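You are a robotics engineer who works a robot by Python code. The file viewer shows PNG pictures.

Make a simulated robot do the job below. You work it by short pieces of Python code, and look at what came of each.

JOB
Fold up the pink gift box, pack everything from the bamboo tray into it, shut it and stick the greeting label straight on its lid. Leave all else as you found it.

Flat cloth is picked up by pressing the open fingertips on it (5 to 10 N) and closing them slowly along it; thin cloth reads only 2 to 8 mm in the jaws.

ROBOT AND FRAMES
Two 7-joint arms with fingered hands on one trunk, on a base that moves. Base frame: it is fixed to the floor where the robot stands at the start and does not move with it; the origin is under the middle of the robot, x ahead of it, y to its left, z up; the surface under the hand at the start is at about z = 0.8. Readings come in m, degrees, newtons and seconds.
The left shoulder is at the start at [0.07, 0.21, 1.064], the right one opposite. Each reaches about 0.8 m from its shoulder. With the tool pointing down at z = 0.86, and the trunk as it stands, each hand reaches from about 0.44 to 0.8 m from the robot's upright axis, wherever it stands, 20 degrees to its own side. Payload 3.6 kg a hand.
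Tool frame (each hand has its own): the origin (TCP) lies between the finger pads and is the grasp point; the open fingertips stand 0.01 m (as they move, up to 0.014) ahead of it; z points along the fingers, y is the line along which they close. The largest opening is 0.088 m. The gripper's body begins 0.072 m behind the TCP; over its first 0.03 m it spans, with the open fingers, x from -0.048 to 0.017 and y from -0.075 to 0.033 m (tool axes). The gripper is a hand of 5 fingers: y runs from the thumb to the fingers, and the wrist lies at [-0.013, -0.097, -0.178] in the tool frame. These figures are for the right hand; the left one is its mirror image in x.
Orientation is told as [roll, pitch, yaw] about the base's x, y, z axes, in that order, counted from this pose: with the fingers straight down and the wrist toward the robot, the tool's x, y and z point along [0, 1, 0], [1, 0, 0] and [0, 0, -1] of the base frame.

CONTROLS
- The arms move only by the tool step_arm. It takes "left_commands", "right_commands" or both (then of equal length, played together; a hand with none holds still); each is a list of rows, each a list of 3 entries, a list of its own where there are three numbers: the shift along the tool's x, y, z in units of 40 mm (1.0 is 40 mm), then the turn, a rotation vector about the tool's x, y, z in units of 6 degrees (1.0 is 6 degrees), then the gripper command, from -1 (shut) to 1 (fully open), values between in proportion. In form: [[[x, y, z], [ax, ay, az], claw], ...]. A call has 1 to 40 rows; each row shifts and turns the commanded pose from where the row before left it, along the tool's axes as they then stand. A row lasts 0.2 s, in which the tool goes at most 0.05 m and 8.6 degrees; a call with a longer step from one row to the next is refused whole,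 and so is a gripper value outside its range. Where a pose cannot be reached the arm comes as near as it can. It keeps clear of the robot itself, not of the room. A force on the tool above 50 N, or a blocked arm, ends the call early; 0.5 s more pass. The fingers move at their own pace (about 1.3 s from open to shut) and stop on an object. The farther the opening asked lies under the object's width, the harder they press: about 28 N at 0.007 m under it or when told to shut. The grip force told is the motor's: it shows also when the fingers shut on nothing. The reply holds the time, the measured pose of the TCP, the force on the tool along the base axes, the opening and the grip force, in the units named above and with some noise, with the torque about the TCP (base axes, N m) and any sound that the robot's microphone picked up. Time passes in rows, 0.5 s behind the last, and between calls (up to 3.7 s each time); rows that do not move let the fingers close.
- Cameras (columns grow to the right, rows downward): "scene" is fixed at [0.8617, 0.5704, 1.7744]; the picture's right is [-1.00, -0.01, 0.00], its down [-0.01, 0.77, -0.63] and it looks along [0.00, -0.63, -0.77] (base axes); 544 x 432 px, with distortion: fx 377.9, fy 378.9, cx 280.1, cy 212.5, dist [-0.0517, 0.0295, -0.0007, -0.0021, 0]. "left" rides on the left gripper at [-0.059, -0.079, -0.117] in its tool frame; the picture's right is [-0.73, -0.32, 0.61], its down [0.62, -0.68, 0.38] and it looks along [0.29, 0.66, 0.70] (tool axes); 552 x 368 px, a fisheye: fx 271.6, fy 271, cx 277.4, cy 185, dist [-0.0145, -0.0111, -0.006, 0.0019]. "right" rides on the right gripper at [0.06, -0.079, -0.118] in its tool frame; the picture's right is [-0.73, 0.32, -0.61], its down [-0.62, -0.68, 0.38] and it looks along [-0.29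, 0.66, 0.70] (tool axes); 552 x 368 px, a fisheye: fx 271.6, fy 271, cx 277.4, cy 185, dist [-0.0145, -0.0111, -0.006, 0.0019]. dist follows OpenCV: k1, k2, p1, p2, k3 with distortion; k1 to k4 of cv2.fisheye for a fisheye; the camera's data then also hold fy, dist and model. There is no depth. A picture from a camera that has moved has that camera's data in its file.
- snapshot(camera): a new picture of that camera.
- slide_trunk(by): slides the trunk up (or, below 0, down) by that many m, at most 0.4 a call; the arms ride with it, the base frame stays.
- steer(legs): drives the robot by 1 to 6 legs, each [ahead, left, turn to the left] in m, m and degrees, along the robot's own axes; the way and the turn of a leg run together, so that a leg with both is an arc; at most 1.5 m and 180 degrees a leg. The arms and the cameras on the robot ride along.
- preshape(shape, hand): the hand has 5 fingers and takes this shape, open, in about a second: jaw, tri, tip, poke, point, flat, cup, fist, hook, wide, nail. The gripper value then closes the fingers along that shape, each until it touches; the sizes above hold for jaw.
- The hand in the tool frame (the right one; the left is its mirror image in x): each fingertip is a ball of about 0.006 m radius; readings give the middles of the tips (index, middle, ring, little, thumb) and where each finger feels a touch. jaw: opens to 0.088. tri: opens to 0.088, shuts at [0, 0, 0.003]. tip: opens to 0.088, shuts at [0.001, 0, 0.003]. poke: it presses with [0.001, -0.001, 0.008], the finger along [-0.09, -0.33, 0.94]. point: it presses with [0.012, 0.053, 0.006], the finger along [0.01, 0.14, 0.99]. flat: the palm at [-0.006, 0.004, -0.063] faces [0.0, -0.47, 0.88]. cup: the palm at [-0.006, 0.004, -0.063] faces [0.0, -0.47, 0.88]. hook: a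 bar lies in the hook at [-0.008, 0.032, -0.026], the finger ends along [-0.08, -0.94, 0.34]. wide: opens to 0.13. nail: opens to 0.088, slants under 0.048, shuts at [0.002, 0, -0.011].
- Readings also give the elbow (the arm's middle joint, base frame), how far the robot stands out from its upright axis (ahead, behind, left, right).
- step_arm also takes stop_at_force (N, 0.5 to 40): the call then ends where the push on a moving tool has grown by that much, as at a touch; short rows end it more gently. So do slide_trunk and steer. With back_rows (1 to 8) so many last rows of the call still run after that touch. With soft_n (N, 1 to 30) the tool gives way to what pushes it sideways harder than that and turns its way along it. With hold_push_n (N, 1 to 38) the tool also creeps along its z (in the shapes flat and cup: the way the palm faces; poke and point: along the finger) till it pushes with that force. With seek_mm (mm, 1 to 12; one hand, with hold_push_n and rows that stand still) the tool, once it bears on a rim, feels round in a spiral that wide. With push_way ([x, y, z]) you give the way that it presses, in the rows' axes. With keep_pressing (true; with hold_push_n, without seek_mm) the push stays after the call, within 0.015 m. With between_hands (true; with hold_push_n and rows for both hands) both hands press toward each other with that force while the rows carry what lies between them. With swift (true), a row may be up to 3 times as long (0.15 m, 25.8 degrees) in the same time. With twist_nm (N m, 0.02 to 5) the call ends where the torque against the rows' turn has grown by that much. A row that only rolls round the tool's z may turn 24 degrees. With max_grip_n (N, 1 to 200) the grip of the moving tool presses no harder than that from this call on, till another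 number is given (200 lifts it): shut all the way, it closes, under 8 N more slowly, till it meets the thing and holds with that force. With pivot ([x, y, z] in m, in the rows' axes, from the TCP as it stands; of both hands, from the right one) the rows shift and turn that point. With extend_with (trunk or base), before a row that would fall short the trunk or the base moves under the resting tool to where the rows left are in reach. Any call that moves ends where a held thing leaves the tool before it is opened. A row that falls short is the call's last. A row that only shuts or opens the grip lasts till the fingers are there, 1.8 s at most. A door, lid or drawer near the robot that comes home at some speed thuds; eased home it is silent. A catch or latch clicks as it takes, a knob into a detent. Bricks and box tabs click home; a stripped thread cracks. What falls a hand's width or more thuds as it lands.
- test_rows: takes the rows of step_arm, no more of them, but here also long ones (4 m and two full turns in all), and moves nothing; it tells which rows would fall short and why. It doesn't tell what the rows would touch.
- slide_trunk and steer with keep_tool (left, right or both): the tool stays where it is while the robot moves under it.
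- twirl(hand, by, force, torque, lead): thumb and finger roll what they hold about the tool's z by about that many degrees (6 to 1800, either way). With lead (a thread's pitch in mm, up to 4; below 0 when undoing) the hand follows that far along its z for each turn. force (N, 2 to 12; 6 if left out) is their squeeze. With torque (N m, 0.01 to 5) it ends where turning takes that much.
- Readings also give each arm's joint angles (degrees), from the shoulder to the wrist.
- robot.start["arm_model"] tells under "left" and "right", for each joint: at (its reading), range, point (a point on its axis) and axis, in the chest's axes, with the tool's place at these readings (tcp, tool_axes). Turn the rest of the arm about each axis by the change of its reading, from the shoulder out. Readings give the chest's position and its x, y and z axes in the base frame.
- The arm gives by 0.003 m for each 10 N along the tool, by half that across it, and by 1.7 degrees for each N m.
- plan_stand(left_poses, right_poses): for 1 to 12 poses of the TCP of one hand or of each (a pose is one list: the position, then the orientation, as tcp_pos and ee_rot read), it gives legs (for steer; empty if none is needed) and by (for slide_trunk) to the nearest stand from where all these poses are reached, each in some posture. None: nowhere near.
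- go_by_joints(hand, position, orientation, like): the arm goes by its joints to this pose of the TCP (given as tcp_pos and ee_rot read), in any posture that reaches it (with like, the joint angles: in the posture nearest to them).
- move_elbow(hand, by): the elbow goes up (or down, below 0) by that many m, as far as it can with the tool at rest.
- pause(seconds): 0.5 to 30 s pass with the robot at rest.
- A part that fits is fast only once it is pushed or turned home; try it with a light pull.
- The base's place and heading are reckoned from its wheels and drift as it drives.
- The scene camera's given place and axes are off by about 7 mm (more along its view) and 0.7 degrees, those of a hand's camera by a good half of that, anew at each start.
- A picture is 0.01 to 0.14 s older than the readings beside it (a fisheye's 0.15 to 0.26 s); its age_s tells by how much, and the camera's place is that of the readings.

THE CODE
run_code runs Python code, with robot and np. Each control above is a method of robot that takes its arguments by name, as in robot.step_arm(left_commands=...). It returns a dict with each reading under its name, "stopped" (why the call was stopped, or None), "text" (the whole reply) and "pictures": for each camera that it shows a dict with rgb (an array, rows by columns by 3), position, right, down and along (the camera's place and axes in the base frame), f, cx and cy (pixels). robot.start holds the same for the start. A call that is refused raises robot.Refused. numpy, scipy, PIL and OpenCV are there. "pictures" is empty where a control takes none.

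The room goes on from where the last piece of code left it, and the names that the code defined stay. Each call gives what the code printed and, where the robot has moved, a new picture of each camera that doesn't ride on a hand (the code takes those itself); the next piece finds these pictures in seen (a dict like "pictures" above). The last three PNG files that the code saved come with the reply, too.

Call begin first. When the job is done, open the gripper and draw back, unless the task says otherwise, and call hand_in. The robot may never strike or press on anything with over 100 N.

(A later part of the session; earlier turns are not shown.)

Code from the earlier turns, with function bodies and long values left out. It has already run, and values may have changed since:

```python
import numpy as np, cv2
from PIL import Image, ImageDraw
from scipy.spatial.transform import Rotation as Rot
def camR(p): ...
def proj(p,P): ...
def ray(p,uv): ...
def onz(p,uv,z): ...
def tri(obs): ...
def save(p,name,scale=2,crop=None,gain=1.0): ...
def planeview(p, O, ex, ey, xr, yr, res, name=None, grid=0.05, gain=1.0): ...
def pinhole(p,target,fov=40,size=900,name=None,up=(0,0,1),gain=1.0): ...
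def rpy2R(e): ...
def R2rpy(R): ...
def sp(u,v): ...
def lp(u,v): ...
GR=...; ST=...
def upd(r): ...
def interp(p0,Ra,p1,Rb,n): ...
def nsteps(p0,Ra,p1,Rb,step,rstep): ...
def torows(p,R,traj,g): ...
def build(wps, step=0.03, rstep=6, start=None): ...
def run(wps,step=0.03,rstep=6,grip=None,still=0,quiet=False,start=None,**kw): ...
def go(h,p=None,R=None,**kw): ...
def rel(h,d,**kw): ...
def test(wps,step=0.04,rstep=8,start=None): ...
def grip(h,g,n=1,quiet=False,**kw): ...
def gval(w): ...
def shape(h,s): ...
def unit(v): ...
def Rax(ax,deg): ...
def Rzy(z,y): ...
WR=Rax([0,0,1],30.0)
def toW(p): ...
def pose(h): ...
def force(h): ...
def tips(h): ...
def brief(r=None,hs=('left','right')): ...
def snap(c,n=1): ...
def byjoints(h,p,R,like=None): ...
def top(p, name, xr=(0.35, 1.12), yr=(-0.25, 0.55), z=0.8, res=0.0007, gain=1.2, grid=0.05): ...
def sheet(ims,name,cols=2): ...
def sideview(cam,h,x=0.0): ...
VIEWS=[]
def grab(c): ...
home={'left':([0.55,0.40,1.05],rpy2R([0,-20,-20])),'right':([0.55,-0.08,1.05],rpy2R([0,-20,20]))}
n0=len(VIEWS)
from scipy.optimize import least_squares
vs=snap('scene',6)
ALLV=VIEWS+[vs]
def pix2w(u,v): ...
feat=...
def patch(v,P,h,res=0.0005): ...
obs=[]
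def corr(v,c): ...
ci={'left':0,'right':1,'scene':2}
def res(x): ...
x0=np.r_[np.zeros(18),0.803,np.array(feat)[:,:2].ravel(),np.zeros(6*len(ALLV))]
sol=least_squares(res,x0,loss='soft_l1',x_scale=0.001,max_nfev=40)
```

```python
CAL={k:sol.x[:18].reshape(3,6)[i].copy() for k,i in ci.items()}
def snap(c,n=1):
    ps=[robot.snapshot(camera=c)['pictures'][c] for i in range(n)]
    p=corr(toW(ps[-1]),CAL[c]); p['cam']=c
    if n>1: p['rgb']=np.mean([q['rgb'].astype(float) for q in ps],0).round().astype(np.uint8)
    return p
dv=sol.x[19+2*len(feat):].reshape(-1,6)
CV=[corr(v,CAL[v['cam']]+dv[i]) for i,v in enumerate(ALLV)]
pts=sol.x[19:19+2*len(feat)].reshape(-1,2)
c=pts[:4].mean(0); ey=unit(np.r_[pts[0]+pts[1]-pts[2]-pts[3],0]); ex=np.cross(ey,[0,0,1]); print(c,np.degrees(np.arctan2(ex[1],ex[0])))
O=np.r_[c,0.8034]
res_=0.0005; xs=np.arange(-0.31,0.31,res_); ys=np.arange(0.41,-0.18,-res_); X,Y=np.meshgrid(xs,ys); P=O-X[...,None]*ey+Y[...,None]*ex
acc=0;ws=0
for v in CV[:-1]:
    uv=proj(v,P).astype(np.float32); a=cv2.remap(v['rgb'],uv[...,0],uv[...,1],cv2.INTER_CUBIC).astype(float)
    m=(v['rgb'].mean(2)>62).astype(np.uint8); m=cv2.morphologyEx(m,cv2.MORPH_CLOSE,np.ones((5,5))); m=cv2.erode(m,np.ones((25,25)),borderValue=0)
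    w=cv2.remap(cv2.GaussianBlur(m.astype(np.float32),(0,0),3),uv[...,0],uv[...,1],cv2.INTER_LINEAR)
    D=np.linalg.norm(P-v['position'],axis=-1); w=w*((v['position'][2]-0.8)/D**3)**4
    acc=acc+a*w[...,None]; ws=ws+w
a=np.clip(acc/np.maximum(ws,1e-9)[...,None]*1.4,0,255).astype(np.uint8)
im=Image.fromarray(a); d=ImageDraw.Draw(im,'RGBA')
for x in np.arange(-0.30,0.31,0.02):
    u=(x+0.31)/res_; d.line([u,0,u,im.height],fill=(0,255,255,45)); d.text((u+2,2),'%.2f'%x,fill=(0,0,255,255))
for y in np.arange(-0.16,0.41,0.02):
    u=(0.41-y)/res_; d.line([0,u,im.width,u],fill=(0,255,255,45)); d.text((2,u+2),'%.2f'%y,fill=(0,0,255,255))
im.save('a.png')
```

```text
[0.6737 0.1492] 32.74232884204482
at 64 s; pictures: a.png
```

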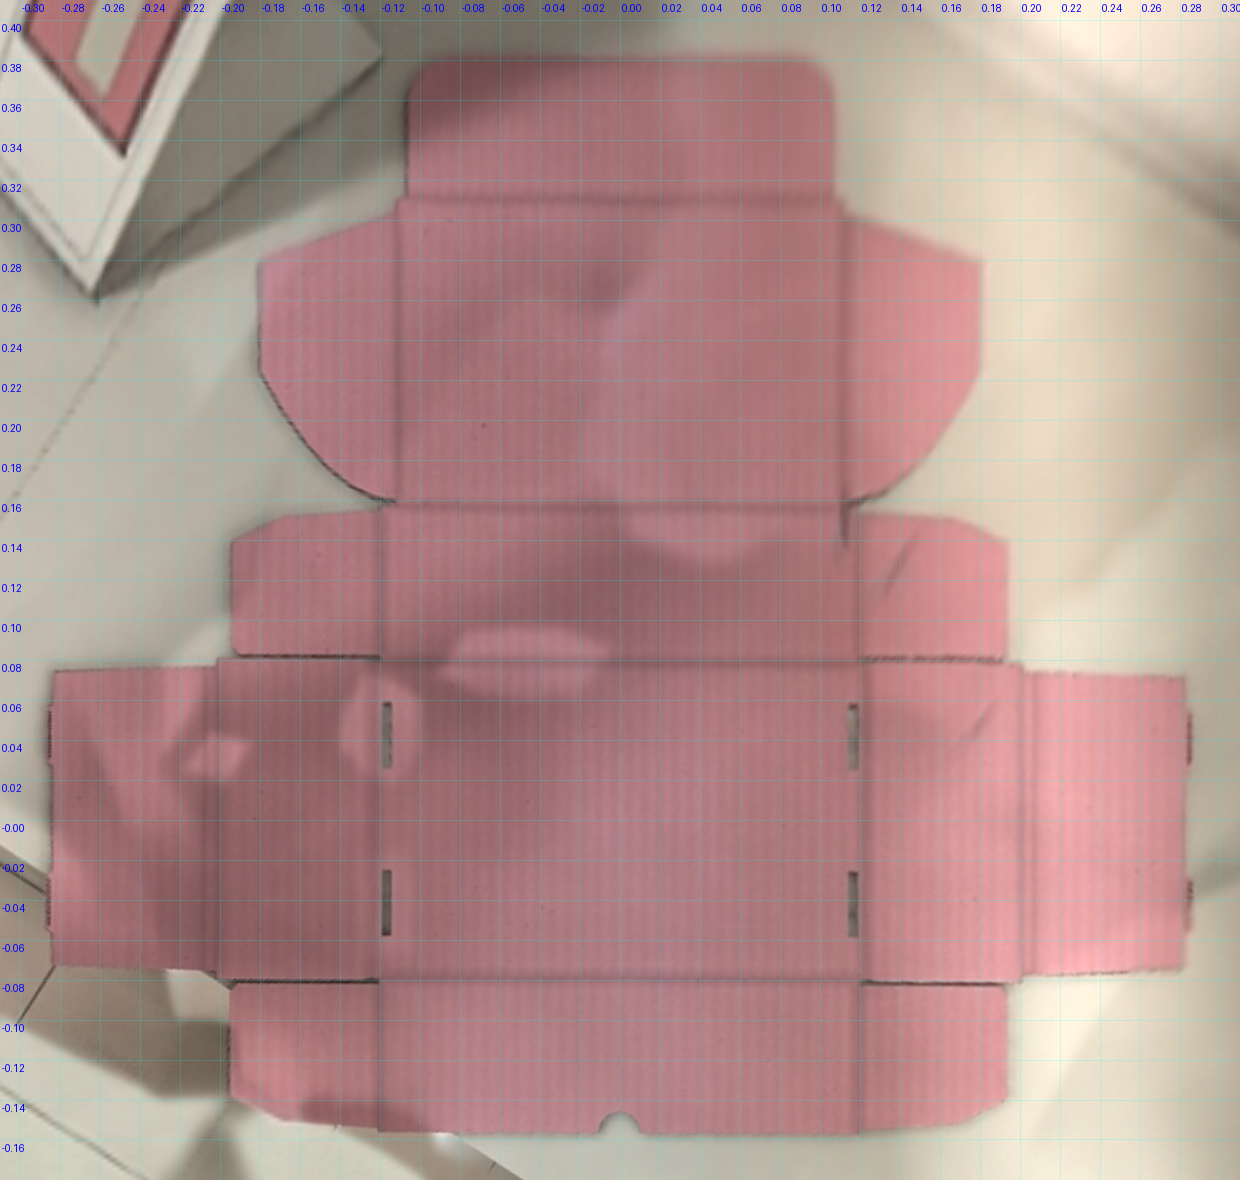

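```python
open('box.py','w').write('''
def T4(R=np.eye(3),p=(0,0,0)):
    T=np.eye(4); T[:3,:3]=R; T[:3,3]=p; return T
def hinge(pt,ax,deg):
    R=Rax(ax,deg); pt=np.array(pt,float); return T4(R,pt-R@pt)
def mir(P,s): return [(x,s*y) for x,y in P]
PAN={}  # name: parent, hinge point, axis, outline (flat coordinates)
PAN['floor']=(None,None,None,[(-.079,-.123),(.079,-.123),(.079,.123),(-.079,.123)])
PAN['F']=('floor',(-.079,0,0),(0,1,0),[(-.079,-.12),(-.157,-.12),(-.157,-.01),(-.149,-.007),(-.146,0),(-.149,.007),(-.157,.01),(-.157,.12),(-.079,.12)])
PAN['B']=('floor',(.079,0,0),(0,-1,0),[(.079,-.12),(.157,-.12),(.157,.12),(.079,.12)])
PAN['lid']=('B',(.157,0,0),(0,-1,0),[(.157,-.112),(.310,-.112),(.310,.112),(.157,.112)])
PAN['tuck']=('lid',(.310,0,0),(0,-1,0),[(.310,-.107),(.364,-.107),(.377,-.102),(.382,-.089),(.382,.089),(.377,.102),(.364,.107),(.310,.107)])
for s,n in((1,'l'),(-1,'r')):
    PAN['F'+n]=('F',(0,s*.12,0),(s,0,0),mir([(-.082,.12),(-.082,.194),(-.138,.194),(-.151,.168),(-.155,.12)],s))
    PAN['B'+n]=('B',(0,s*.12,0),(s,0,0),mir([(.082,.12),(.082,.194),(.138,.194),(.151,.168),(.155,.12)],s))
    PAN['S'+n]=('floor',(0,s*.123,0),(s,0,0),mir([(-.080,.123),(-.080,.201),(.080,.201),(.080,.123)],s))
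    PAN['T'+n]=('S'+n,(0,s*.201,0),(s,0,0),mir([(-.076,.201),(-.076,.2075),(.076,.2075),(.076,.201)],s))
    PAN['I'+n]=('T'+n,(0,s*.2075,0),(s,0,0),mir([(-.076,.2075),(-.073,.283),(.073,.283),(.076,.2075)],s))
    PAN['W'+n]=('lid',(0,s*.112,0),(s,0,0),mir([(.159,.112),(.163,.128),(.175,.146),(.198,.166),(.224,.181),(.280,.181),(.304,.112)],s))
try: BX
except NameError: BX=dict(x=0.6737,y=0.1492,z=0.802,yaw=32.74,roll=0.,pitch=0.,**{k:0. for k in PAN if k!='floor'})
def frames(b=None):
    b=b or BX
    T={'floor':T4(Rot.from_euler('xyz',[b['roll'],b['pitch'],b['yaw']],degrees=True).as_matrix(),(b['x'],b['y'],b['z']))}
    for k,(par,pt,ax,_) in PAN.items():
        if par: T[k]=T[par]@hinge(pt,ax,b[k])
    return T
def bpt(k,x,y,z=0,b=None): return (frames(b)[k]@np.array([x,y,z,1.]))[:3]
def bR(k='floor',b=None): return frames(b)[k][:3,:3]
def polys(b=None):
    T=frames(b); return {k:(np.array([[x,y,0,1] for x,y in PAN[k][3]])@T[k].T)[:,:3] for k in PAN}
def dense(P,n=10):
    Q=np.roll(P,-1,0); t=np.linspace(0,1,n,endpoint=False)[None,:,None]; return (P[:,None]*(1-t)+Q[:,None]*t).reshape(-1,3)
def overlay(p,name=None,scale=2,crop=None,gain=1.2,b=None,pts=None,draw=True):
    a=np.clip(p['rgb'].astype(float)*gain,0,255).astype(np.uint8); im=Image.fromarray(a)
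    if crop: im=im.crop(crop)
    o=np.array(crop[:2]) if crop else np.zeros(2)
    im=im.resize((int(im.width*scale),int(im.height*scale)),Image.LANCZOS); d=ImageDraw.Draw(im,'RGBA')
    if draw:
      for k,P in polys(b).items():
        uv=proj(p,dense(P)); ok=uv[:,0]>-900; uv=(uv-o+.5)*scale-.5
        for i in range(len(uv)):
            j=(i+1)%len(uv)
            if ok[i] and ok[j]: d.line([*uv[i],*uv[j]],fill=(0,255,255,150))
    if pts is not None:
        for uv in (proj(p,np.array(pts))-o+.5)*scale-.5: d.ellipse([uv[0]-3,uv[1]-3,uv[0]+3,uv[1]+3],outline=(255,255,0,255))
    if name: im.save(name)
    return im
def fit(obs,free,apply=True):
    # obs: (picture, pixel(u,v), panel, x, y)
    def r(x):
        b=dict(BX); b.update(zip(free,x))
        return np.concatenate([proj(p,bpt(k,X,Y,0,b))-np.array(uv) for p,uv,k,X,Y in obs])
    s=least_squares(r,[BX[k] for k in free],x_scale=[0.001 if k in 'xyz' else 0.5 for k in free])
    print({k:round(v,4) for k,v in zip(free,s.x)},'res',np.round(np.linalg.norm(s.fun.reshape(-1,2),axis=1),1))
    if apply: BX.update(zip(free,s.x))
def up(u,v,scale=2,crop=(0,0)): return np.array([(u+.5)/scale-.5+crop[0],(v+.5)/scale-.5+crop[1]])
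SC=(210,110,450,330)
def look(cams=('left','right'),draw=True,n=2):
    global PS,PL,PR
    PS=snap('scene',3); overlay(PS,'s.png',4,SC,draw=draw,pts=np.r_[tips('left')[:1],tips('right')[:1]] if draw else None)
    if 'left' in cams: PL=snap('left',n); overlay(PL,'l.png',2,draw=draw)
    if 'right' in cams: PR=snap('right',n); overlay(PR,'r.png',2,draw=draw)
''')
exec(open('box.py').read())
try:
    byjoints('right',[0.58,-0.04,1.05],rpy2R([0,-20,20]),like=[130,75,-108,125,78,-53,40])
except robot.Refused as e: print(e)
print(ST['right_joint angles'])
look(())
```

```text
R [ 0.5802 -0.0399  1.0494] [  0.1 -20.1  19.6] F [ 0.1  0.6 -0.2] gap 0.0 gf 0.1 elb [ 0.26 -0.33  1.13]
[123.8, 69.3, -102.9, 126.0, 71.8, -54.2, 47.6]
at 68 s; pictures: scene, s.png
```

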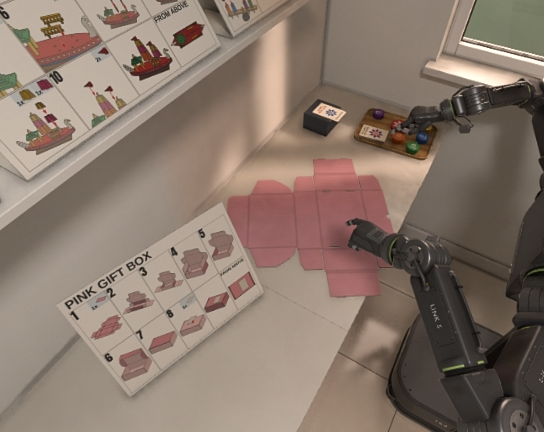

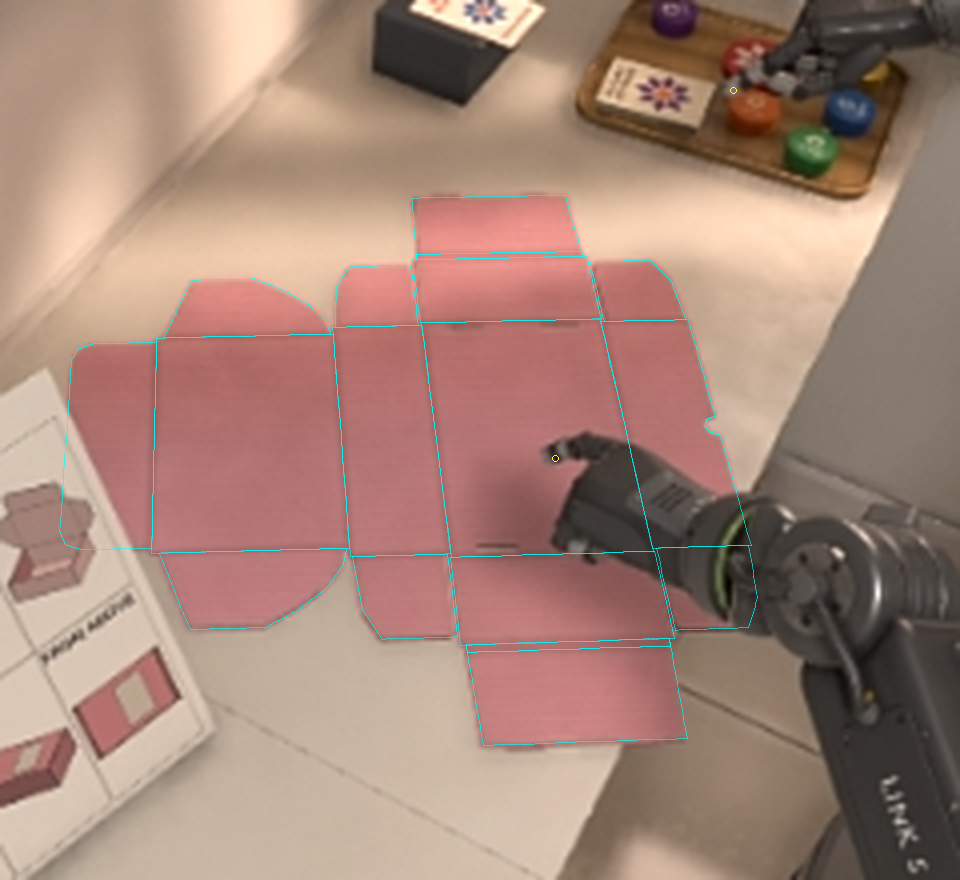

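```python
shape('left','jaw');shape('right','jaw')
GR['left']=GR['right']=-1
RL=rpy2R([0,-8,5]); RR=rpy2R([0,-8,40])
pL=bpt('floor',0.02,0.085); pR=bpt('floor',0.02,-0.085)
run({'left':[(pL+[0,0,0.12],RL),(pL+[0,0,0.03],RL)],'right':[(pR+[0,0,0.12],RR),(pR+[0,0,0.03],RR)]},still=2,max_grip_n=10)
for h in('left','right'):
    print(tips(h))
    rel(h,[0,0,-0.035],step=0.003,stop_at_force=2.5); print(tips(h)); print(ST['text'])
```

```text
L [0.6412 0.2321 0.8318] [ 0.1 -7.7  4.8] F [-0.8 -0.4 -0.5] gap 0.0237 gf 0.2 elb [0.42 0.48 1.11]
  R [0.733  0.0903 0.8307] [ 0.1 -7.7 40.1] F [-0.1  0.6 -0.4] gap 0.0345 gf 0.0 elb [ 0.43 -0.18  1.07]
  * left_mean force: [0.28, -0.05, -0.47]
  * right_mean force: [0.17, 0.03, -0.17]
  * left joints allow a turn about the tool's z of: [50.0, -90.0]
  * right joints allow a turn about the tool's z of: [0.0, 0.0]
[[0.6896 0.232  0.8357]
 [0.6441 0.2413 0.8281]
 [0.6421 0.2554 0.8325]
 [0.6416 0.2679 0.842 ]
 [0.6317 0.2308 0.8275]]
  L [0.6446 0.2312 0.815 ] [ 0.1 -7.7  4.8] F [-0.3 -0.9 -0.1] gap 0.0017 gf 0.0 elb [0.43 0.48 1.1 ]
  STOPPED: stopped in row 9 (left hand): the force on the tool changed by as much as was asked; the commanded pose now lies on the row's line, as far along as the tool got
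  * left_touch: [-, -, -, -, [0.0011, -0.004, 0.0069]]
  * left joints allow a turn about the tool's z of: [50.0, -90.0]
  * stopped in row 9 (left hand): the force on the tool changed by as much as was asked; the commanded pose now lies on the row's line, as far along as the tool got
[[0.6672 0.2274 0.8156]
 [0.6476 0.2403 0.8113]
 [0.6446 0.2544 0.8156]
 [0.645  0.2674 0.8259]
 [0.6418 0.2308 0.8116]]
time: 75.1
left_tcp_pos: [0.6738, -0.1221, 0.815]
left_ee_rot: [0.1, -7.7, -25.2]
left_wrist_force: [-0.7, -0.6, -0.1]
left_moment: [0.0, -0.01, -0.01]
left_finger_gap: 0.0017
left_grip_force: 0.0
left_shape: jaw
left_fingertips: [[-0.0056, 0.0221, 0.0024], [0.0089, 0.0032, 0.0042], [0.0232, 0.002, -0.0003], [0.0361, 0.0049, -0.0103], [-0.0001, -0.0032, 0.003]]
left_touch: [-, -, -, -, [0.0011, -0.004, 0.0069]]
left_joint angles: [100.0, 26.3, -118.6, 105.1, 43.2, -65.8, 102.5]
left_elbow: [0.6095, 0.2034, 1.1045]
right_tcp_pos: [0.6801, -0.2882, 0.8306]
right_ee_rot: [0.1, -7.7, 10.1]
right_wrist_force: [-0.5, 0.2, 0.2]
right_moment: [0.02, -0.02, 0.0]
right_finger_gap: 0.0
right_grip_force: 10.2
right_shape: jaw
right_fingertips: [[0.0048, 0.0014, 0.0033], [-0.0092, 0.001, 0.0043], [-0.0234, 0.0034, 0.0008], [-0.0357, 0.0034, -0.0102], [-0.0005, -0.0059, 0.0024]]
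right_joint angles: [91.7, 29.1, -106.4, 74.7, 89.0, -30.7, 9.0]
right_elbow: [0.2816, -0.3656, 1.067]
left joints allow a turn about the tool's z of: [50.0, -90.0]
trunk travel left (down, up): [-0.603, 0.337]
robot x, y, heading: [0.1396, 0.1013, -29.8]
stands out: [0.704, 0.267, 0.393, 0.41]
chest position: [0.1444, 0.0972, 1.0669]
chest axes: [[0.8679, -0.4968, -0.0036], [0.4968, 0.8679, 0.0002], [0.003, -0.0019, 1.0]]
stopped in row 9 (left hand): the force on the tool changed by as much as was asked; the commanded pose now lies on the row's line, as far along as the tool got
[[0.7314 0.0953 0.8275]
 [0.7402 0.0844 0.8265]
 [0.7508 0.0748 0.8302]
 [0.7576 0.0644 0.8411]
 [0.7292 0.0865 0.8274]]
  R [0.7339 0.0891 0.813 ] [ 0.1 -7.7 40.1] F [-0.1  0.2  1. ] gap 0.0 gf 9.7 elb [ 0.43 -0.18  1.05]
  STOPPED: stopped in row 9 (right hand): the force on the tool changed by as much as was asked; the commanded pose now lies on the row's line, as far along as the tool got
  * right joints allow a turn about the tool's z of: [0.0, 0.0]
  * stopped in row 9 (right hand): the force on the tool changed by as much as was asked; the commanded pose now lies on the row's line, as far along as the tool got
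[[0.7337 0.0953 0.81  ]
 [0.7409 0.0824 0.8102]
 [0.7516 0.0734 0.8126]
 [0.7584 0.063  0.8235]
 [0.7325 0.0865 0.8106]]
time: 77.5
left_tcp_pos: [0.6736, -0.1222, 0.8148]
left_ee_rot: [0.1, -7.7, -25.2]
left_wrist_force: [0.1, -0.5, -0.5]
left_moment: [0.01, -0.01, 0.0]
left_finger_gap: 0.0002
left_grip_force: 10.3
left_shape: jaw
left_fingertips: [[-0.005, 0.0061, 0.0041], [0.0092, 0.0019, 0.0032], [0.0232, 0.002, -0.0003], [0.0361, 0.0049, -0.0103], [0.0, 0.0005, 0.0012]]
left_joint angles: [100.0, 26.3, -118.6, 105.1, 43.1, -65.8, 102.6]
left_elbow: [0.6095, 0.2034, 1.1045]
right_tcp_pos: [0.6801, -0.2898, 0.813]
right_ee_rot: [0.1, -7.7, 10.1]
right_wrist_force: [0.0, 0.2, 1.0]
right_moment: [0.02, 0.0, 0.03]
right_finger_gap: 0.0
right_grip_force: 9.7
right_shape: jaw
right_fingertips: [[0.0049, 0.0034, 0.0035], [-0.0096, 0.0007, 0.0029], [-0.0234, 0.0034, 0.0008], [-0.0357, 0.0034, -0.0102], [-0.0011, -0.003, 0.002]]
right_joint angles: [89.6, 28.7, -106.4, 73.9, 87.6, -29.3, 9.2]
right_elbow: [0.281, -0.3649, 1.0549]
right joints allow a turn about the tool's z of: [0.0, 0.0]
trunk travel left (down, up): [-0.603, 0.337]
robot x, y, heading: [0.1396, 0.1013, -29.8]
stands out: [0.703, 0.267, 0.393, 0.408]
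chest position: [0.1443, 0.0973, 1.0669]
chest axes: [[0.8679, -0.4968, -0.0034], [0.4968, 0.8679, 0.0002], [0.0029, -0.0018, 1.0]]
stopped in row 9 (right hand): the force on the tool changed by as much as was asked; the commanded pose now lies on the row's line, as far along as the tool got
at 78 s; pictures: scene
```

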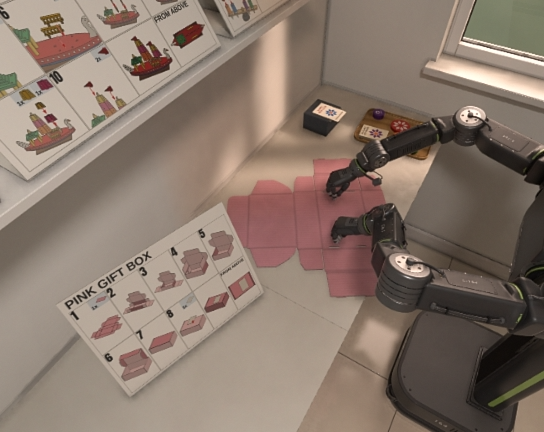

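```python
def brief(r=None,hs=('left','right')):
    r=r or ST
    for h in hs:
        p,R=pose(h)
        print(' ',h[0].upper(),p,np.round(R2rpy(R),1),'F',np.round(force(h),1),'gap',ST[h+'_finger_gap'],'gf',ST[h+'_grip_force'],'elb',np.round(WR@np.array(ST[h+'_elbow']),2))
    known=('time','left_','right_','trunk','robot x','stands','chest','at ','left joints allow','right joints allow','stopped in')
    for l in r.get('text','').split('\n'):
        if l and (not l.startswith(known) or '_touch' in l or ('mean' in l and l.split('_')[0] in hs)): print('  *',l)
    if r.get('stopped'): print('  STOPPED:',r['stopped'][:150])
GR['left']=GR['right']=-1
r=run({'left':[(None,None)],'right':[(None,None)]},still=7,hold_push_n=5)
print(tips('left')[:,2],tips('right')[:,2])
def carry(hs,c0,c1,dyaw,n,follow=1.0):
    w={}
    for h in hs:
        p,R=pose(h); w[h]=[]
        for i in range(1,n+1):
            s=i/n; Q=Rax([0,0,1],dyaw*s); c=np.array(c0)*(1-s)+np.array(c1)*s
            w[h].append((c+Q@(p-c0),Rax([0,0,1],dyaw*s*follow)@R))
    return w
c0=np.array([BX['x'],BX['y'],0]); c1=np.array([0.60,0.15,0])
w=carry(('left','right'),c0,c1,-32.7,20); test(w)
```

```text
L [0.6435 0.2306 0.8133] [-0.  -7.9  4.8] F [ 0.1 -1.6  5.4] gap 0.0002 gf 10.1 elb [0.42 0.48 1.1 ]
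  R [0.7339 0.0893 0.8126] [ 0.  -7.9 40.3] F [-0.7 -1.1  4.3] gap 0.0 gf 10.1 elb [ 0.43 -0.17  1.06]
  * left_mean force: [-0.23, 0.54, 3.99]
  * right_mean force: [-0.84, -0.27, 4.31]
[0.8101 0.8104 0.8139 0.8242 0.8122] [0.8096 0.8099 0.8123 0.8232 0.8105]
every row is in reach
left fingertips at the last pose, as now bent (base frame): [[0.653, -0.114, 0.807], [0.663, -0.103, 0.808], [0.674, -0.095, 0.811], [0.686, -0.089, 0.821], [0.654, -0.106, 0.81]]
right fingertips at the last pose, as now bent (base frame): [[0.573, -0.246, 0.808], [0.568, -0.259, 0.808], [0.563, -0.272, 0.811], [0.558, -0.284, 0.822], [0.567, -0.25, 0.809]]
at 80 s; pictures: scene
```

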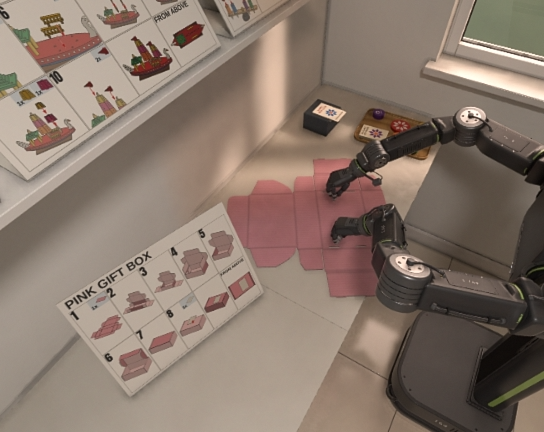

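```python
r=run(w,still=1,hold_push_n=5)
BX.update(x=0.60,y=0.15,yaw=0.0)
look()
```

```text
L [0.6201 0.2349 0.8123] [  0.1  -8.2 -27.7] F [2.5 1.1 5.4] gap 0.0002 gf 9.9 elb [0.4  0.54 1.11]
  R [0.619  0.0691 0.8137] [-0.2 -8.3  7.8] F [4.5 0.5 7.8] gap 0.0 gf 10.0 elb [ 0.4  -0.23  1.04]
  * left_touch: [-, [0.0061, 0.001, 0.0076], -, -, -]
  * right_touch: [-, [-0.0074, 0.0014, 0.0082], -, -, -]
at 86 s; pictures: scene, s.png, l.png, r.png
```

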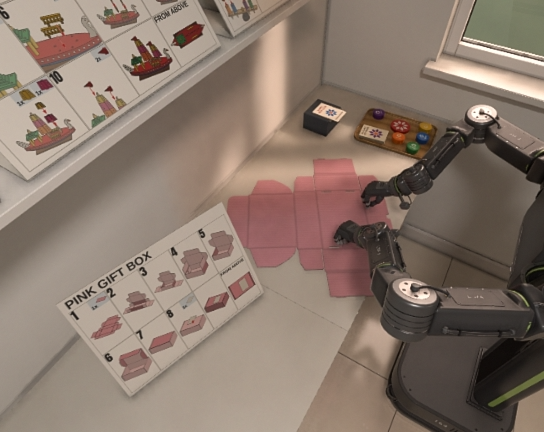

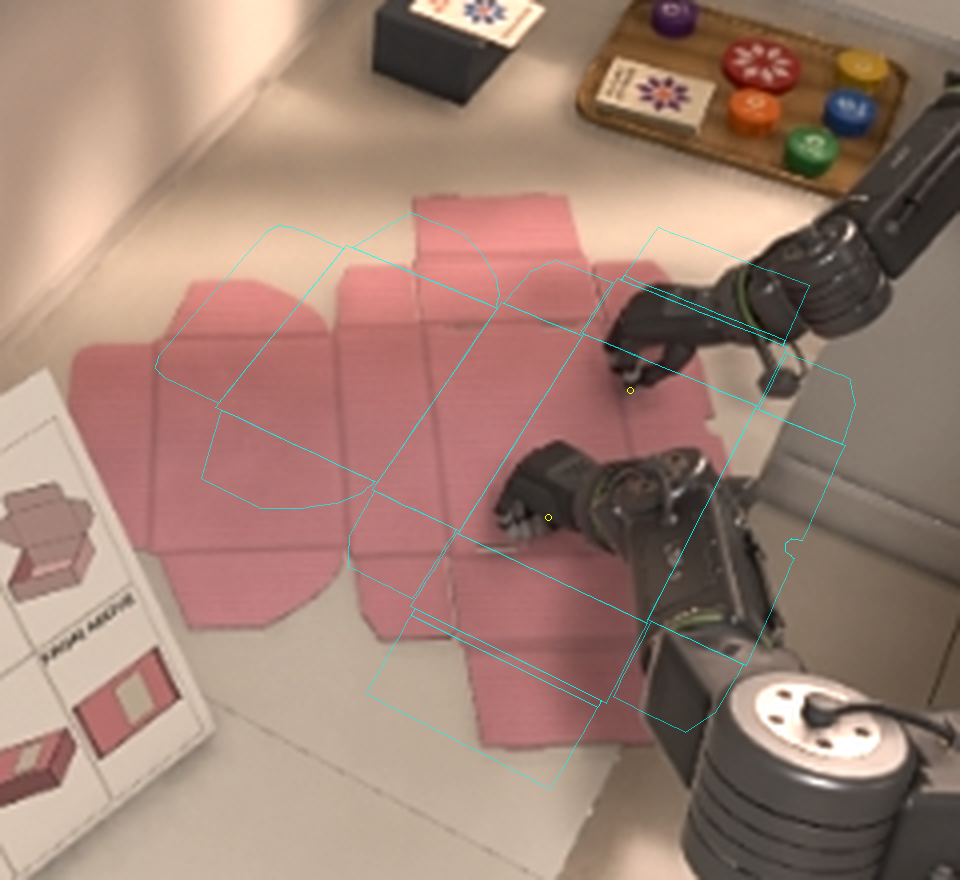

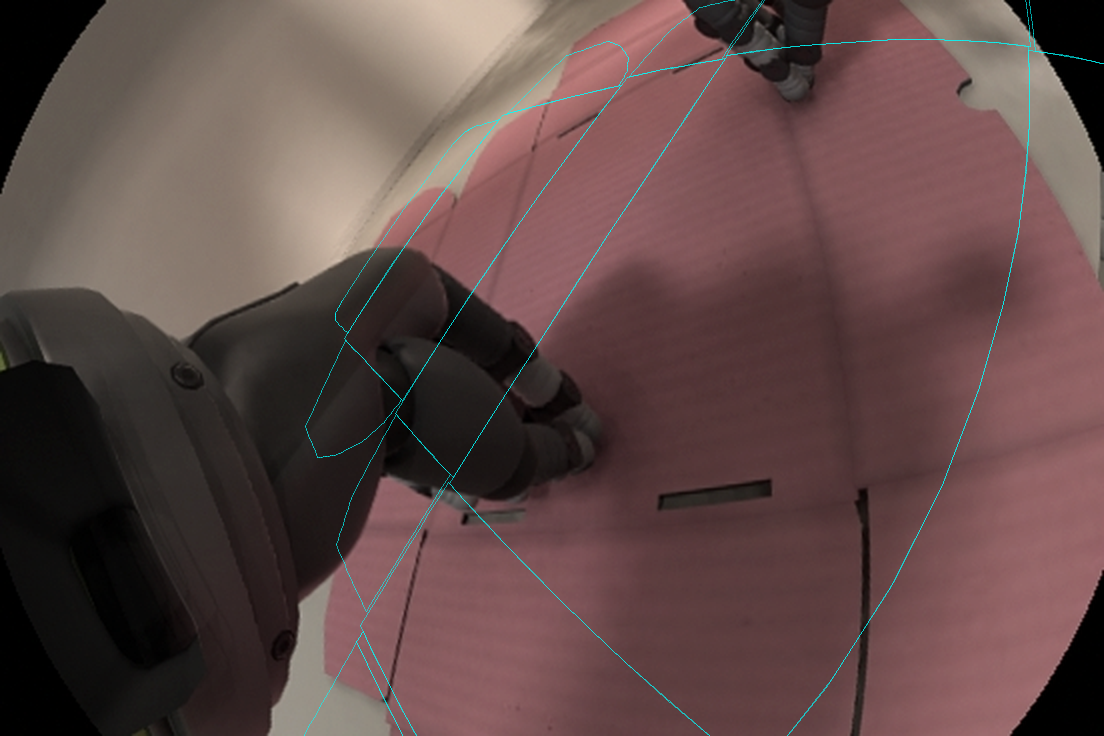

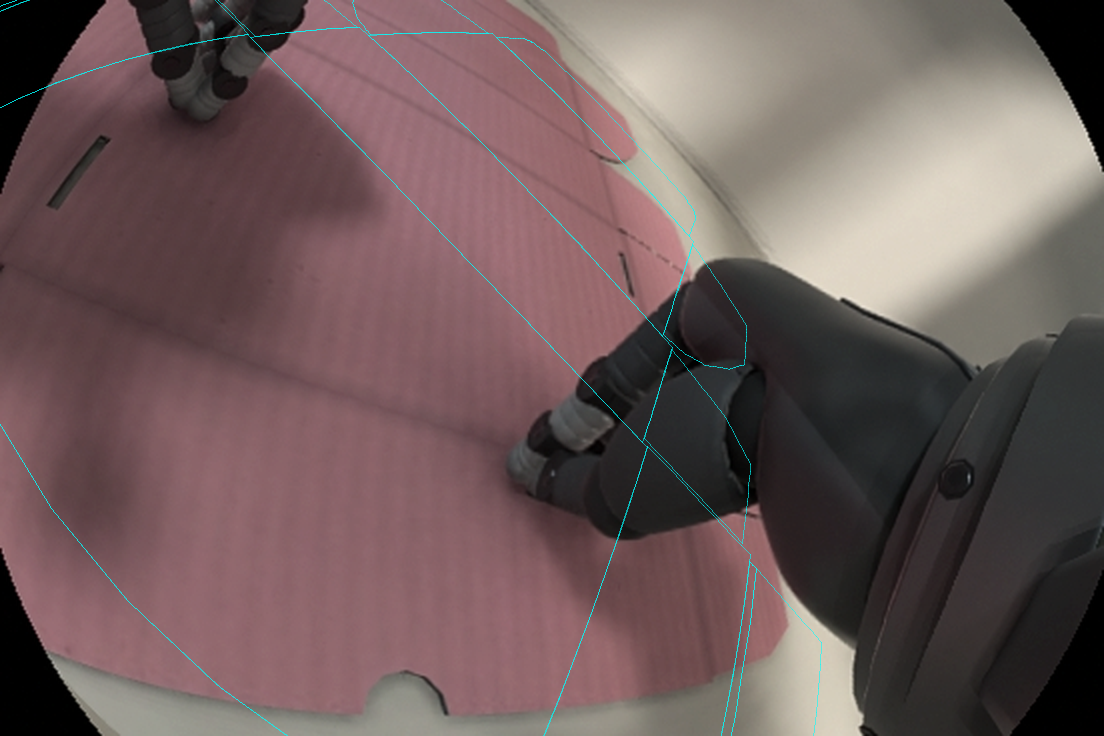

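```python
BX.update(x=0.6737,y=0.1492,yaw=32.74)
run({'left':[(pose('left')[0]+[0,0,0.06],None),([0.50,0.33,0.93],rpy2R([0,-20,-10]))],'right':[(pose('right')[0]+[0,0,0.06],None),([0.52,0.04,0.93],rpy2R([0,-20,30]))]},still=2)
shape('left','flat')
look()
top(PR,'a.png',xr=(0.4,0.8),yr=(-0.05,0.45),res=0.0005,grid=0.02)
```

```text
L [0.5229 0.3114 0.9176] [  0.3 -17.5 -13.6] F [ 0.   0.  -0.2] gap 0.0002 gf 9.8 elb [0.3  0.63 1.13]
  R [0.5362 0.0437 0.9162] [  0.8 -17.8  25.6] F [-0.6  0.2  0.3] gap 0.0 gf 10.3 elb [ 0.31 -0.31  1.08]
  * left hand out of reach, approached as far as the arm can: row 7 (row 7: joint 4 at its end (1 is at the shoulder); short by 0.004 m and 1.0 degrees)
at 91 s; pictures: scene, l.png, r.png, a.png
```

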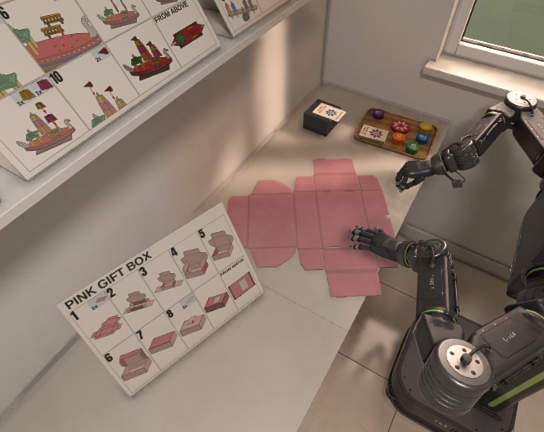

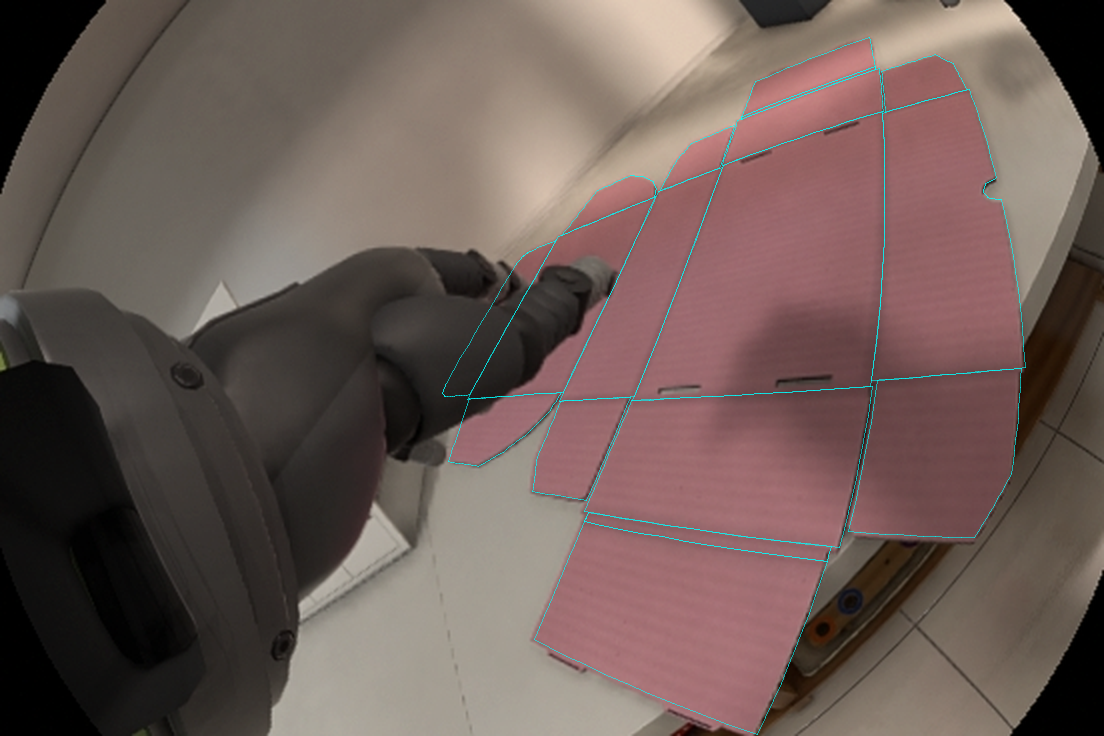

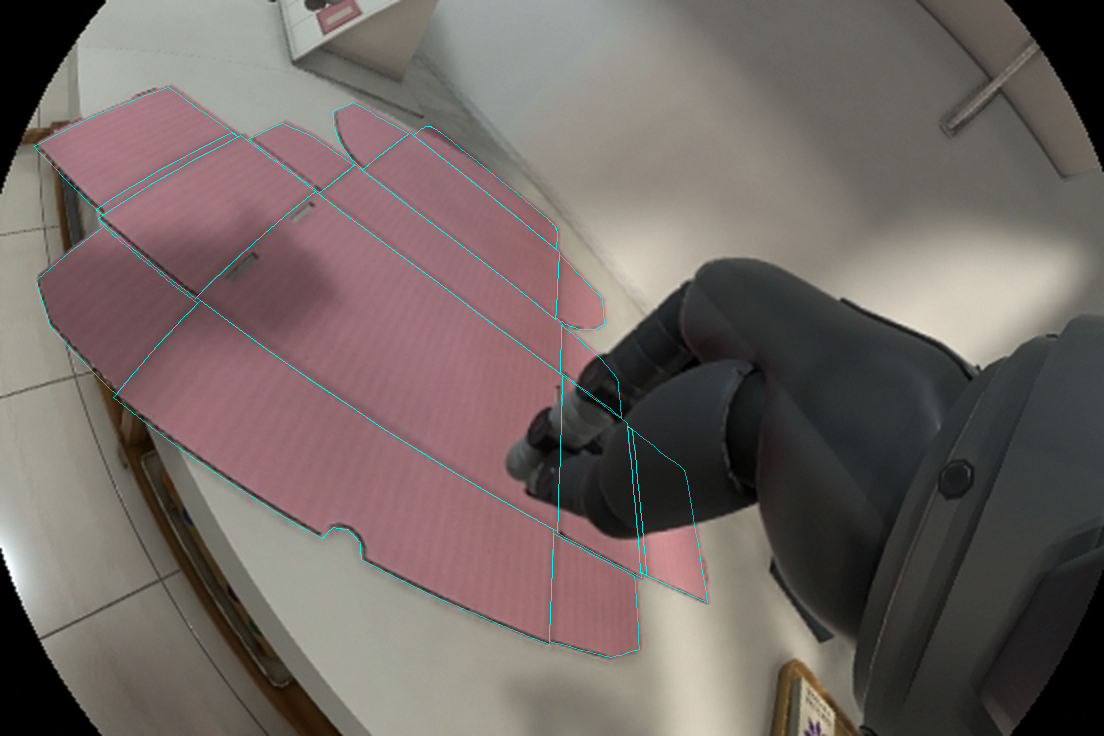

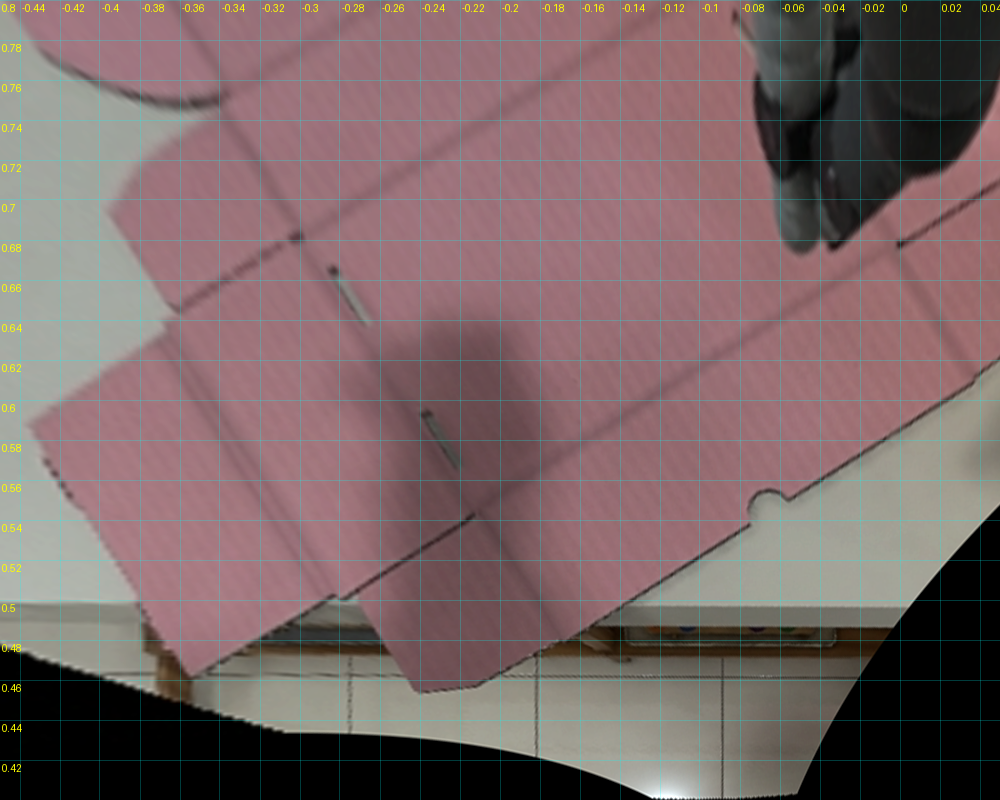

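```python
open('kin.py','w').write('''
AM=robot.start['arm_model']
def _rot(a,t):
    K=np.array([[0,-a[2],a[1]],[a[2],0,-a[0]],[-a[1],a[0],0]]); return np.eye(3)+np.sin(t)*K+(1-np.cos(t))*K@K
_M={}
for h in('left','right'):
    m=AM[h]; U,_,Vt=np.linalg.svd(np.array(m['tool_axes']).T)
    _M[h]=(np.radians(m['at']),np.radians(m['range']),np.array(m['point']),np.array([unit(a) for a in m['axis']]),np.array(m['tcp']),U@Vt)
def chest(): return WR@np.array(ST['chest position']),WR@np.array(ST['chest axes']).T
def fk(h,q,ch=None):
    at,rg,P,A,tcp,TR=_M[h]; cp,cR=ch or chest(); R=cR.copy(); t=cp.copy(); pts=[];axs=[]
    for i in range(7):
        pts.append(R@P[i]+t); axs.append(R@A[i]); Q=_rot(A[i],q[i]-at[i]); t=t+R@(P[i]-Q@P[i]); R=R@Q
    return R@tcp+t,R@TR,np.array(pts),np.array(axs)
def ik(h,p,R,q0=None,ch=None,it=80):
    rg=_M[h][1]; q=np.radians(ST[h+'_joint angles']) if q0 is None else np.array(q0,float); mid=rg.mean(1); half=(rg[:,1]-rg[:,0])/2
    for k in range(it):
        x,Q,pts,axs=fk(h,q,ch); e=np.r_[p-x,0.2*Rot.from_matrix(R@Q.T).as_rotvec()]
        J=np.r_[np.cross(axs,x-pts).T,0.2*axs.T]; u=(q-mid)/half
        w=np.where(np.abs(u)>0.985,0.05,1.0); Jw=J*w
        Ji=(Jw.T@np.linalg.inv(Jw@Jw.T+1e-4*np.eye(6)))*w[:,None]
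        dq=Ji@e+(np.eye(7)-np.linalg.pinv(J)@J)@(-0.25*u**7)*(k<it-10)
        dq*=min(1,0.3/max(np.abs(dq).max(),1e-9)); q=np.clip(q+dq,rg[:,0],rg[:,1])
    x,Q,pts,axs=fk(h,q,ch); err=np.linalg.norm(np.r_[p-x,0.2*Rot.from_matrix(R@Q.T).as_rotvec()])
    return q,err,np.degrees(np.minimum(q-rg[:,0],rg[:,1]-q)).min(),pts[3]
SEEDS=np.radians([[100,30,-105,95,70,-50,50],[60,30,-70,90,60,-20,0],[30,15,-30,90,0,0,0],[110,30,-115,100,20,-60,100],[30,20,-20,90,90,0,-90],[30,20,-20,90,-90,0,90]])
def bestik(h,p,R,ch=None):
    s=[ik(h,np.array(p,float),R,q,ch,50) for q in SEEDS]
    return max(s,key=lambda a:(a[2] if a[1]<0.002 else -1000*a[1]))
''')
exec(open('kin.py').read())
for h in('left','right'): print(fk(h,np.radians(ST[h+'_joint angles']))[0],pose(h)[0])
print(chest()[0])
poses=[([0.48,0.25,0.80],[0,-75,0]),([0.42,0.25,0.81],[0,-25,0]),([0.60,0.25,0.82],[0,0,0]),([0.60,0.25,0.88],[0,0,-60]),([0.6,0.27,0.88],[0,0,-90]),([0.6,0.27,0.88],[0,-30,-90]),([0.70,0.25,0.9],[0,15,0]),([0.85,0.3,0.82],[0,-25,-40]),([0.65,0.2,1.08],[0,-10,-20]),([0.6,0.27,0.88],[0,0,45])]
for dx in(0,-0.08,-0.16):
  for dz in(0,0.12,0.24):
    ch=(chest()[0]+[dx,0,dz],np.eye(3)); out=[]
    for p,e in poses:
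        q,err,m,el=bestik('left',p,rpy2R(e),ch); out.append('%5.0f'%(m if err<0.002 else -1000*err))
    print(dx,dz,*out)
```

```text
[0.5211 0.3121 0.9185] [0.5223 0.3113 0.9178]
[0.5334 0.0447 0.9185] [0.5359 0.0429 0.9169]
[0.0755 0.1565 1.0675]
0 0    27   -40    14    36    26    29    16    -4    25     7
0 0.12    24    13    16    39    34    28    19   -44    29     5
0 0.24     3    38    26    50    39    20    27   -94    26     4
-0.08 0    36     4    19    26    16    14    11   -82    23     7
-0.08 0.12    25    22    24    35    22     9    -3  -104    34     7
-0.08 0.24    -4    39    37    42     9   -30   -27  -185    34     9
-0.16 0    35    10    24    26   -20   -27   -63  -149    23     6
-0.16 0.12    26    28    34    26   -37   -50   -63  -179    33     9
-0.16 0.24   -29    36   -12   -29   -64   -92   -97  -247    35   -13
at 91 s; pictures: none, as the robot has not moved
```

```python
r=upd(robot.slide_trunk(by=0.11)); brief(r)
def tp(h,i): return np.array(ST[h+'_fingertips'][i])
def at(P,R,t): return (np.array(P,float)-R@np.array(t),R)
def settle(h,p,R,**kw):
    go(h,p,R,quiet=True,still=1,**kw); return go(h,p,R,still=1,**kw)
MID=np.array([0.0096,0.0891,-0.0164])
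Rl=rpy2R([0,-37,0])
w={'left':[at([0.50,0.30,0.95],Rl,MID),at([0.43,0.20,0.87],Rl,MID),at([0.43,0.165,0.78],Rl,MID)]}
go('right',[0.60,-0.06,0.90],rpy2R([0,-15,45]))
test(w)
```

```text
L [0.5223 0.3127 1.0271] [  0.4 -17.5 -13.6] F [-0.1 -0.  -0.2] gap 0.0002 gf 0.0 elb [0.3  0.63 1.24]
  R [0.5352 0.0436 1.0259] [  0.9 -17.8  25.6] F [1.  0.6 0.2] gap 0.0 gf 9.9 elb [ 0.31 -0.31  1.19]
  R [ 0.5993 -0.0628  0.8994] [ -0.3 -14.8  45. ] F [0.4 0.3 1. ] gap 0.0 gf 9.6 elb [ 0.29 -0.32  1.18]
left hand would fall short: row 1, 2, 3, 4, 5, 6, 7, 8, 9, 10, 11, 12 (row 1: joint 4 at its end (1 is at the shoulder); short by 0.032 m and 5.0 degrees; another posture of the arm reaches the last pose; with extend_with the robot looks for a place from which the rows are in reach)
left fingertips at the last pose, as now bent (base frame): [[0.437, -0.083, 0.776], [0.455, -0.073, 0.779], [0.457, -0.053, 0.778], [0.448, -0.026, 0.773], [0.392, -0.086, 0.773]]
at 95 s; pictures: scene
```

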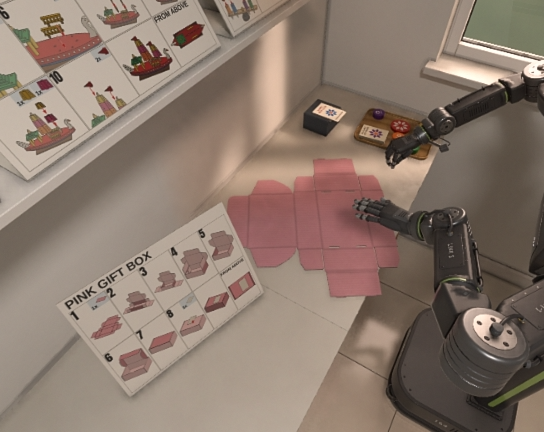

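```python
r=upd(robot.steer(legs=[[-0.10,0,0]])); brief(r); print(ST['robot x, y, heading'])
go('right',[0.58,-0.04,0.90],rpy2R([0,-15,45]))
w={'left':[at([0.48,0.28,0.93],Rl,MID),at([0.44,0.20,0.86],Rl,MID),at([0.44,0.165,0.78],Rl,MID)]}
test(w)
```

```text
L [0.4229 0.3114 1.0261] [  0.4 -17.4 -13.6] F [-0.6  0.1  0.5] gap 0.0002 gf 0.1 elb [0.2  0.63 1.24]
  R [ 0.5    -0.063   0.9007] [ -0.  -14.9  45. ] F [ 0.6 -1.3 -0.3] gap 0.0 gf 10.3 elb [ 0.19 -0.32  1.18]
[0.056, 0.1492, -29.6]
  R [ 0.5797 -0.0395  0.8987] [ -0.  -14.9  45. ] F [-0.3 -0.4  0.6] gap 0.0 gf 10.2 elb [ 0.25 -0.28  1.15]
left hand would fall short: row 1, 2, 3 (row 1: joint 4 at its end (1 is at the shoulder); short by 0.022 m and 3.0 degrees; another posture of the arm reaches the last pose; with extend_with the robot looks for a place from which the rows are in reach)
left fingertips at the last pose, as now bent (base frame): [[0.446, -0.089, 0.775], [0.464, -0.078, 0.779], [0.466, -0.059, 0.778], [0.457, -0.032, 0.772], [0.401, -0.091, 0.773]]
at 98 s; pictures: scene
```

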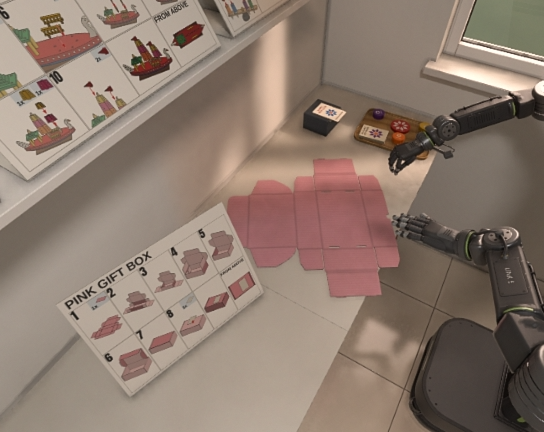

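```python
w={'left':[at([0.55,0.28,0.92],rpy2R([0,-25,-5]),MID),at([0.47,0.20,0.85],Rl,MID),at([0.44,0.17,0.83],Rl,MID),at([0.44,0.165,0.78],Rl,MID)]}
t=test(w)
if 'every row' in t['text']:
    run(w); settle('left',*at([0.44,0.165,0.78],Rl,MID)); print(tips('left'))
look()
```

```text
every row is in reach
left fingertips at the last pose, as now bent (base frame): [[0.446, -0.089, 0.775], [0.464, -0.078, 0.779], [0.466, -0.059, 0.778], [0.458, -0.032, 0.772], [0.401, -0.091, 0.773]]
  L [0.3818 0.156  0.7129] [ -0.1 -36.7  -0.1] F [-0.9  0.3 -0.5] gap 0.0002 gf 0.1 elb [0.1  0.43 0.88]
  L [0.3801 0.1544 0.7149] [ -0.2 -36.8   0.2] F [-1.  -0.5 -0.5] gap 0.0002 gf 0.0 elb [0.09 0.43 0.89]
[[0.4315 0.1454 0.7772]
 [0.4422 0.164  0.7808]
 [0.4341 0.1811 0.7801]
 [0.4125 0.201  0.7745]
 [0.3944 0.1204 0.7744]]
at 104 s; pictures: scene, s.png, l.png, r.png
```

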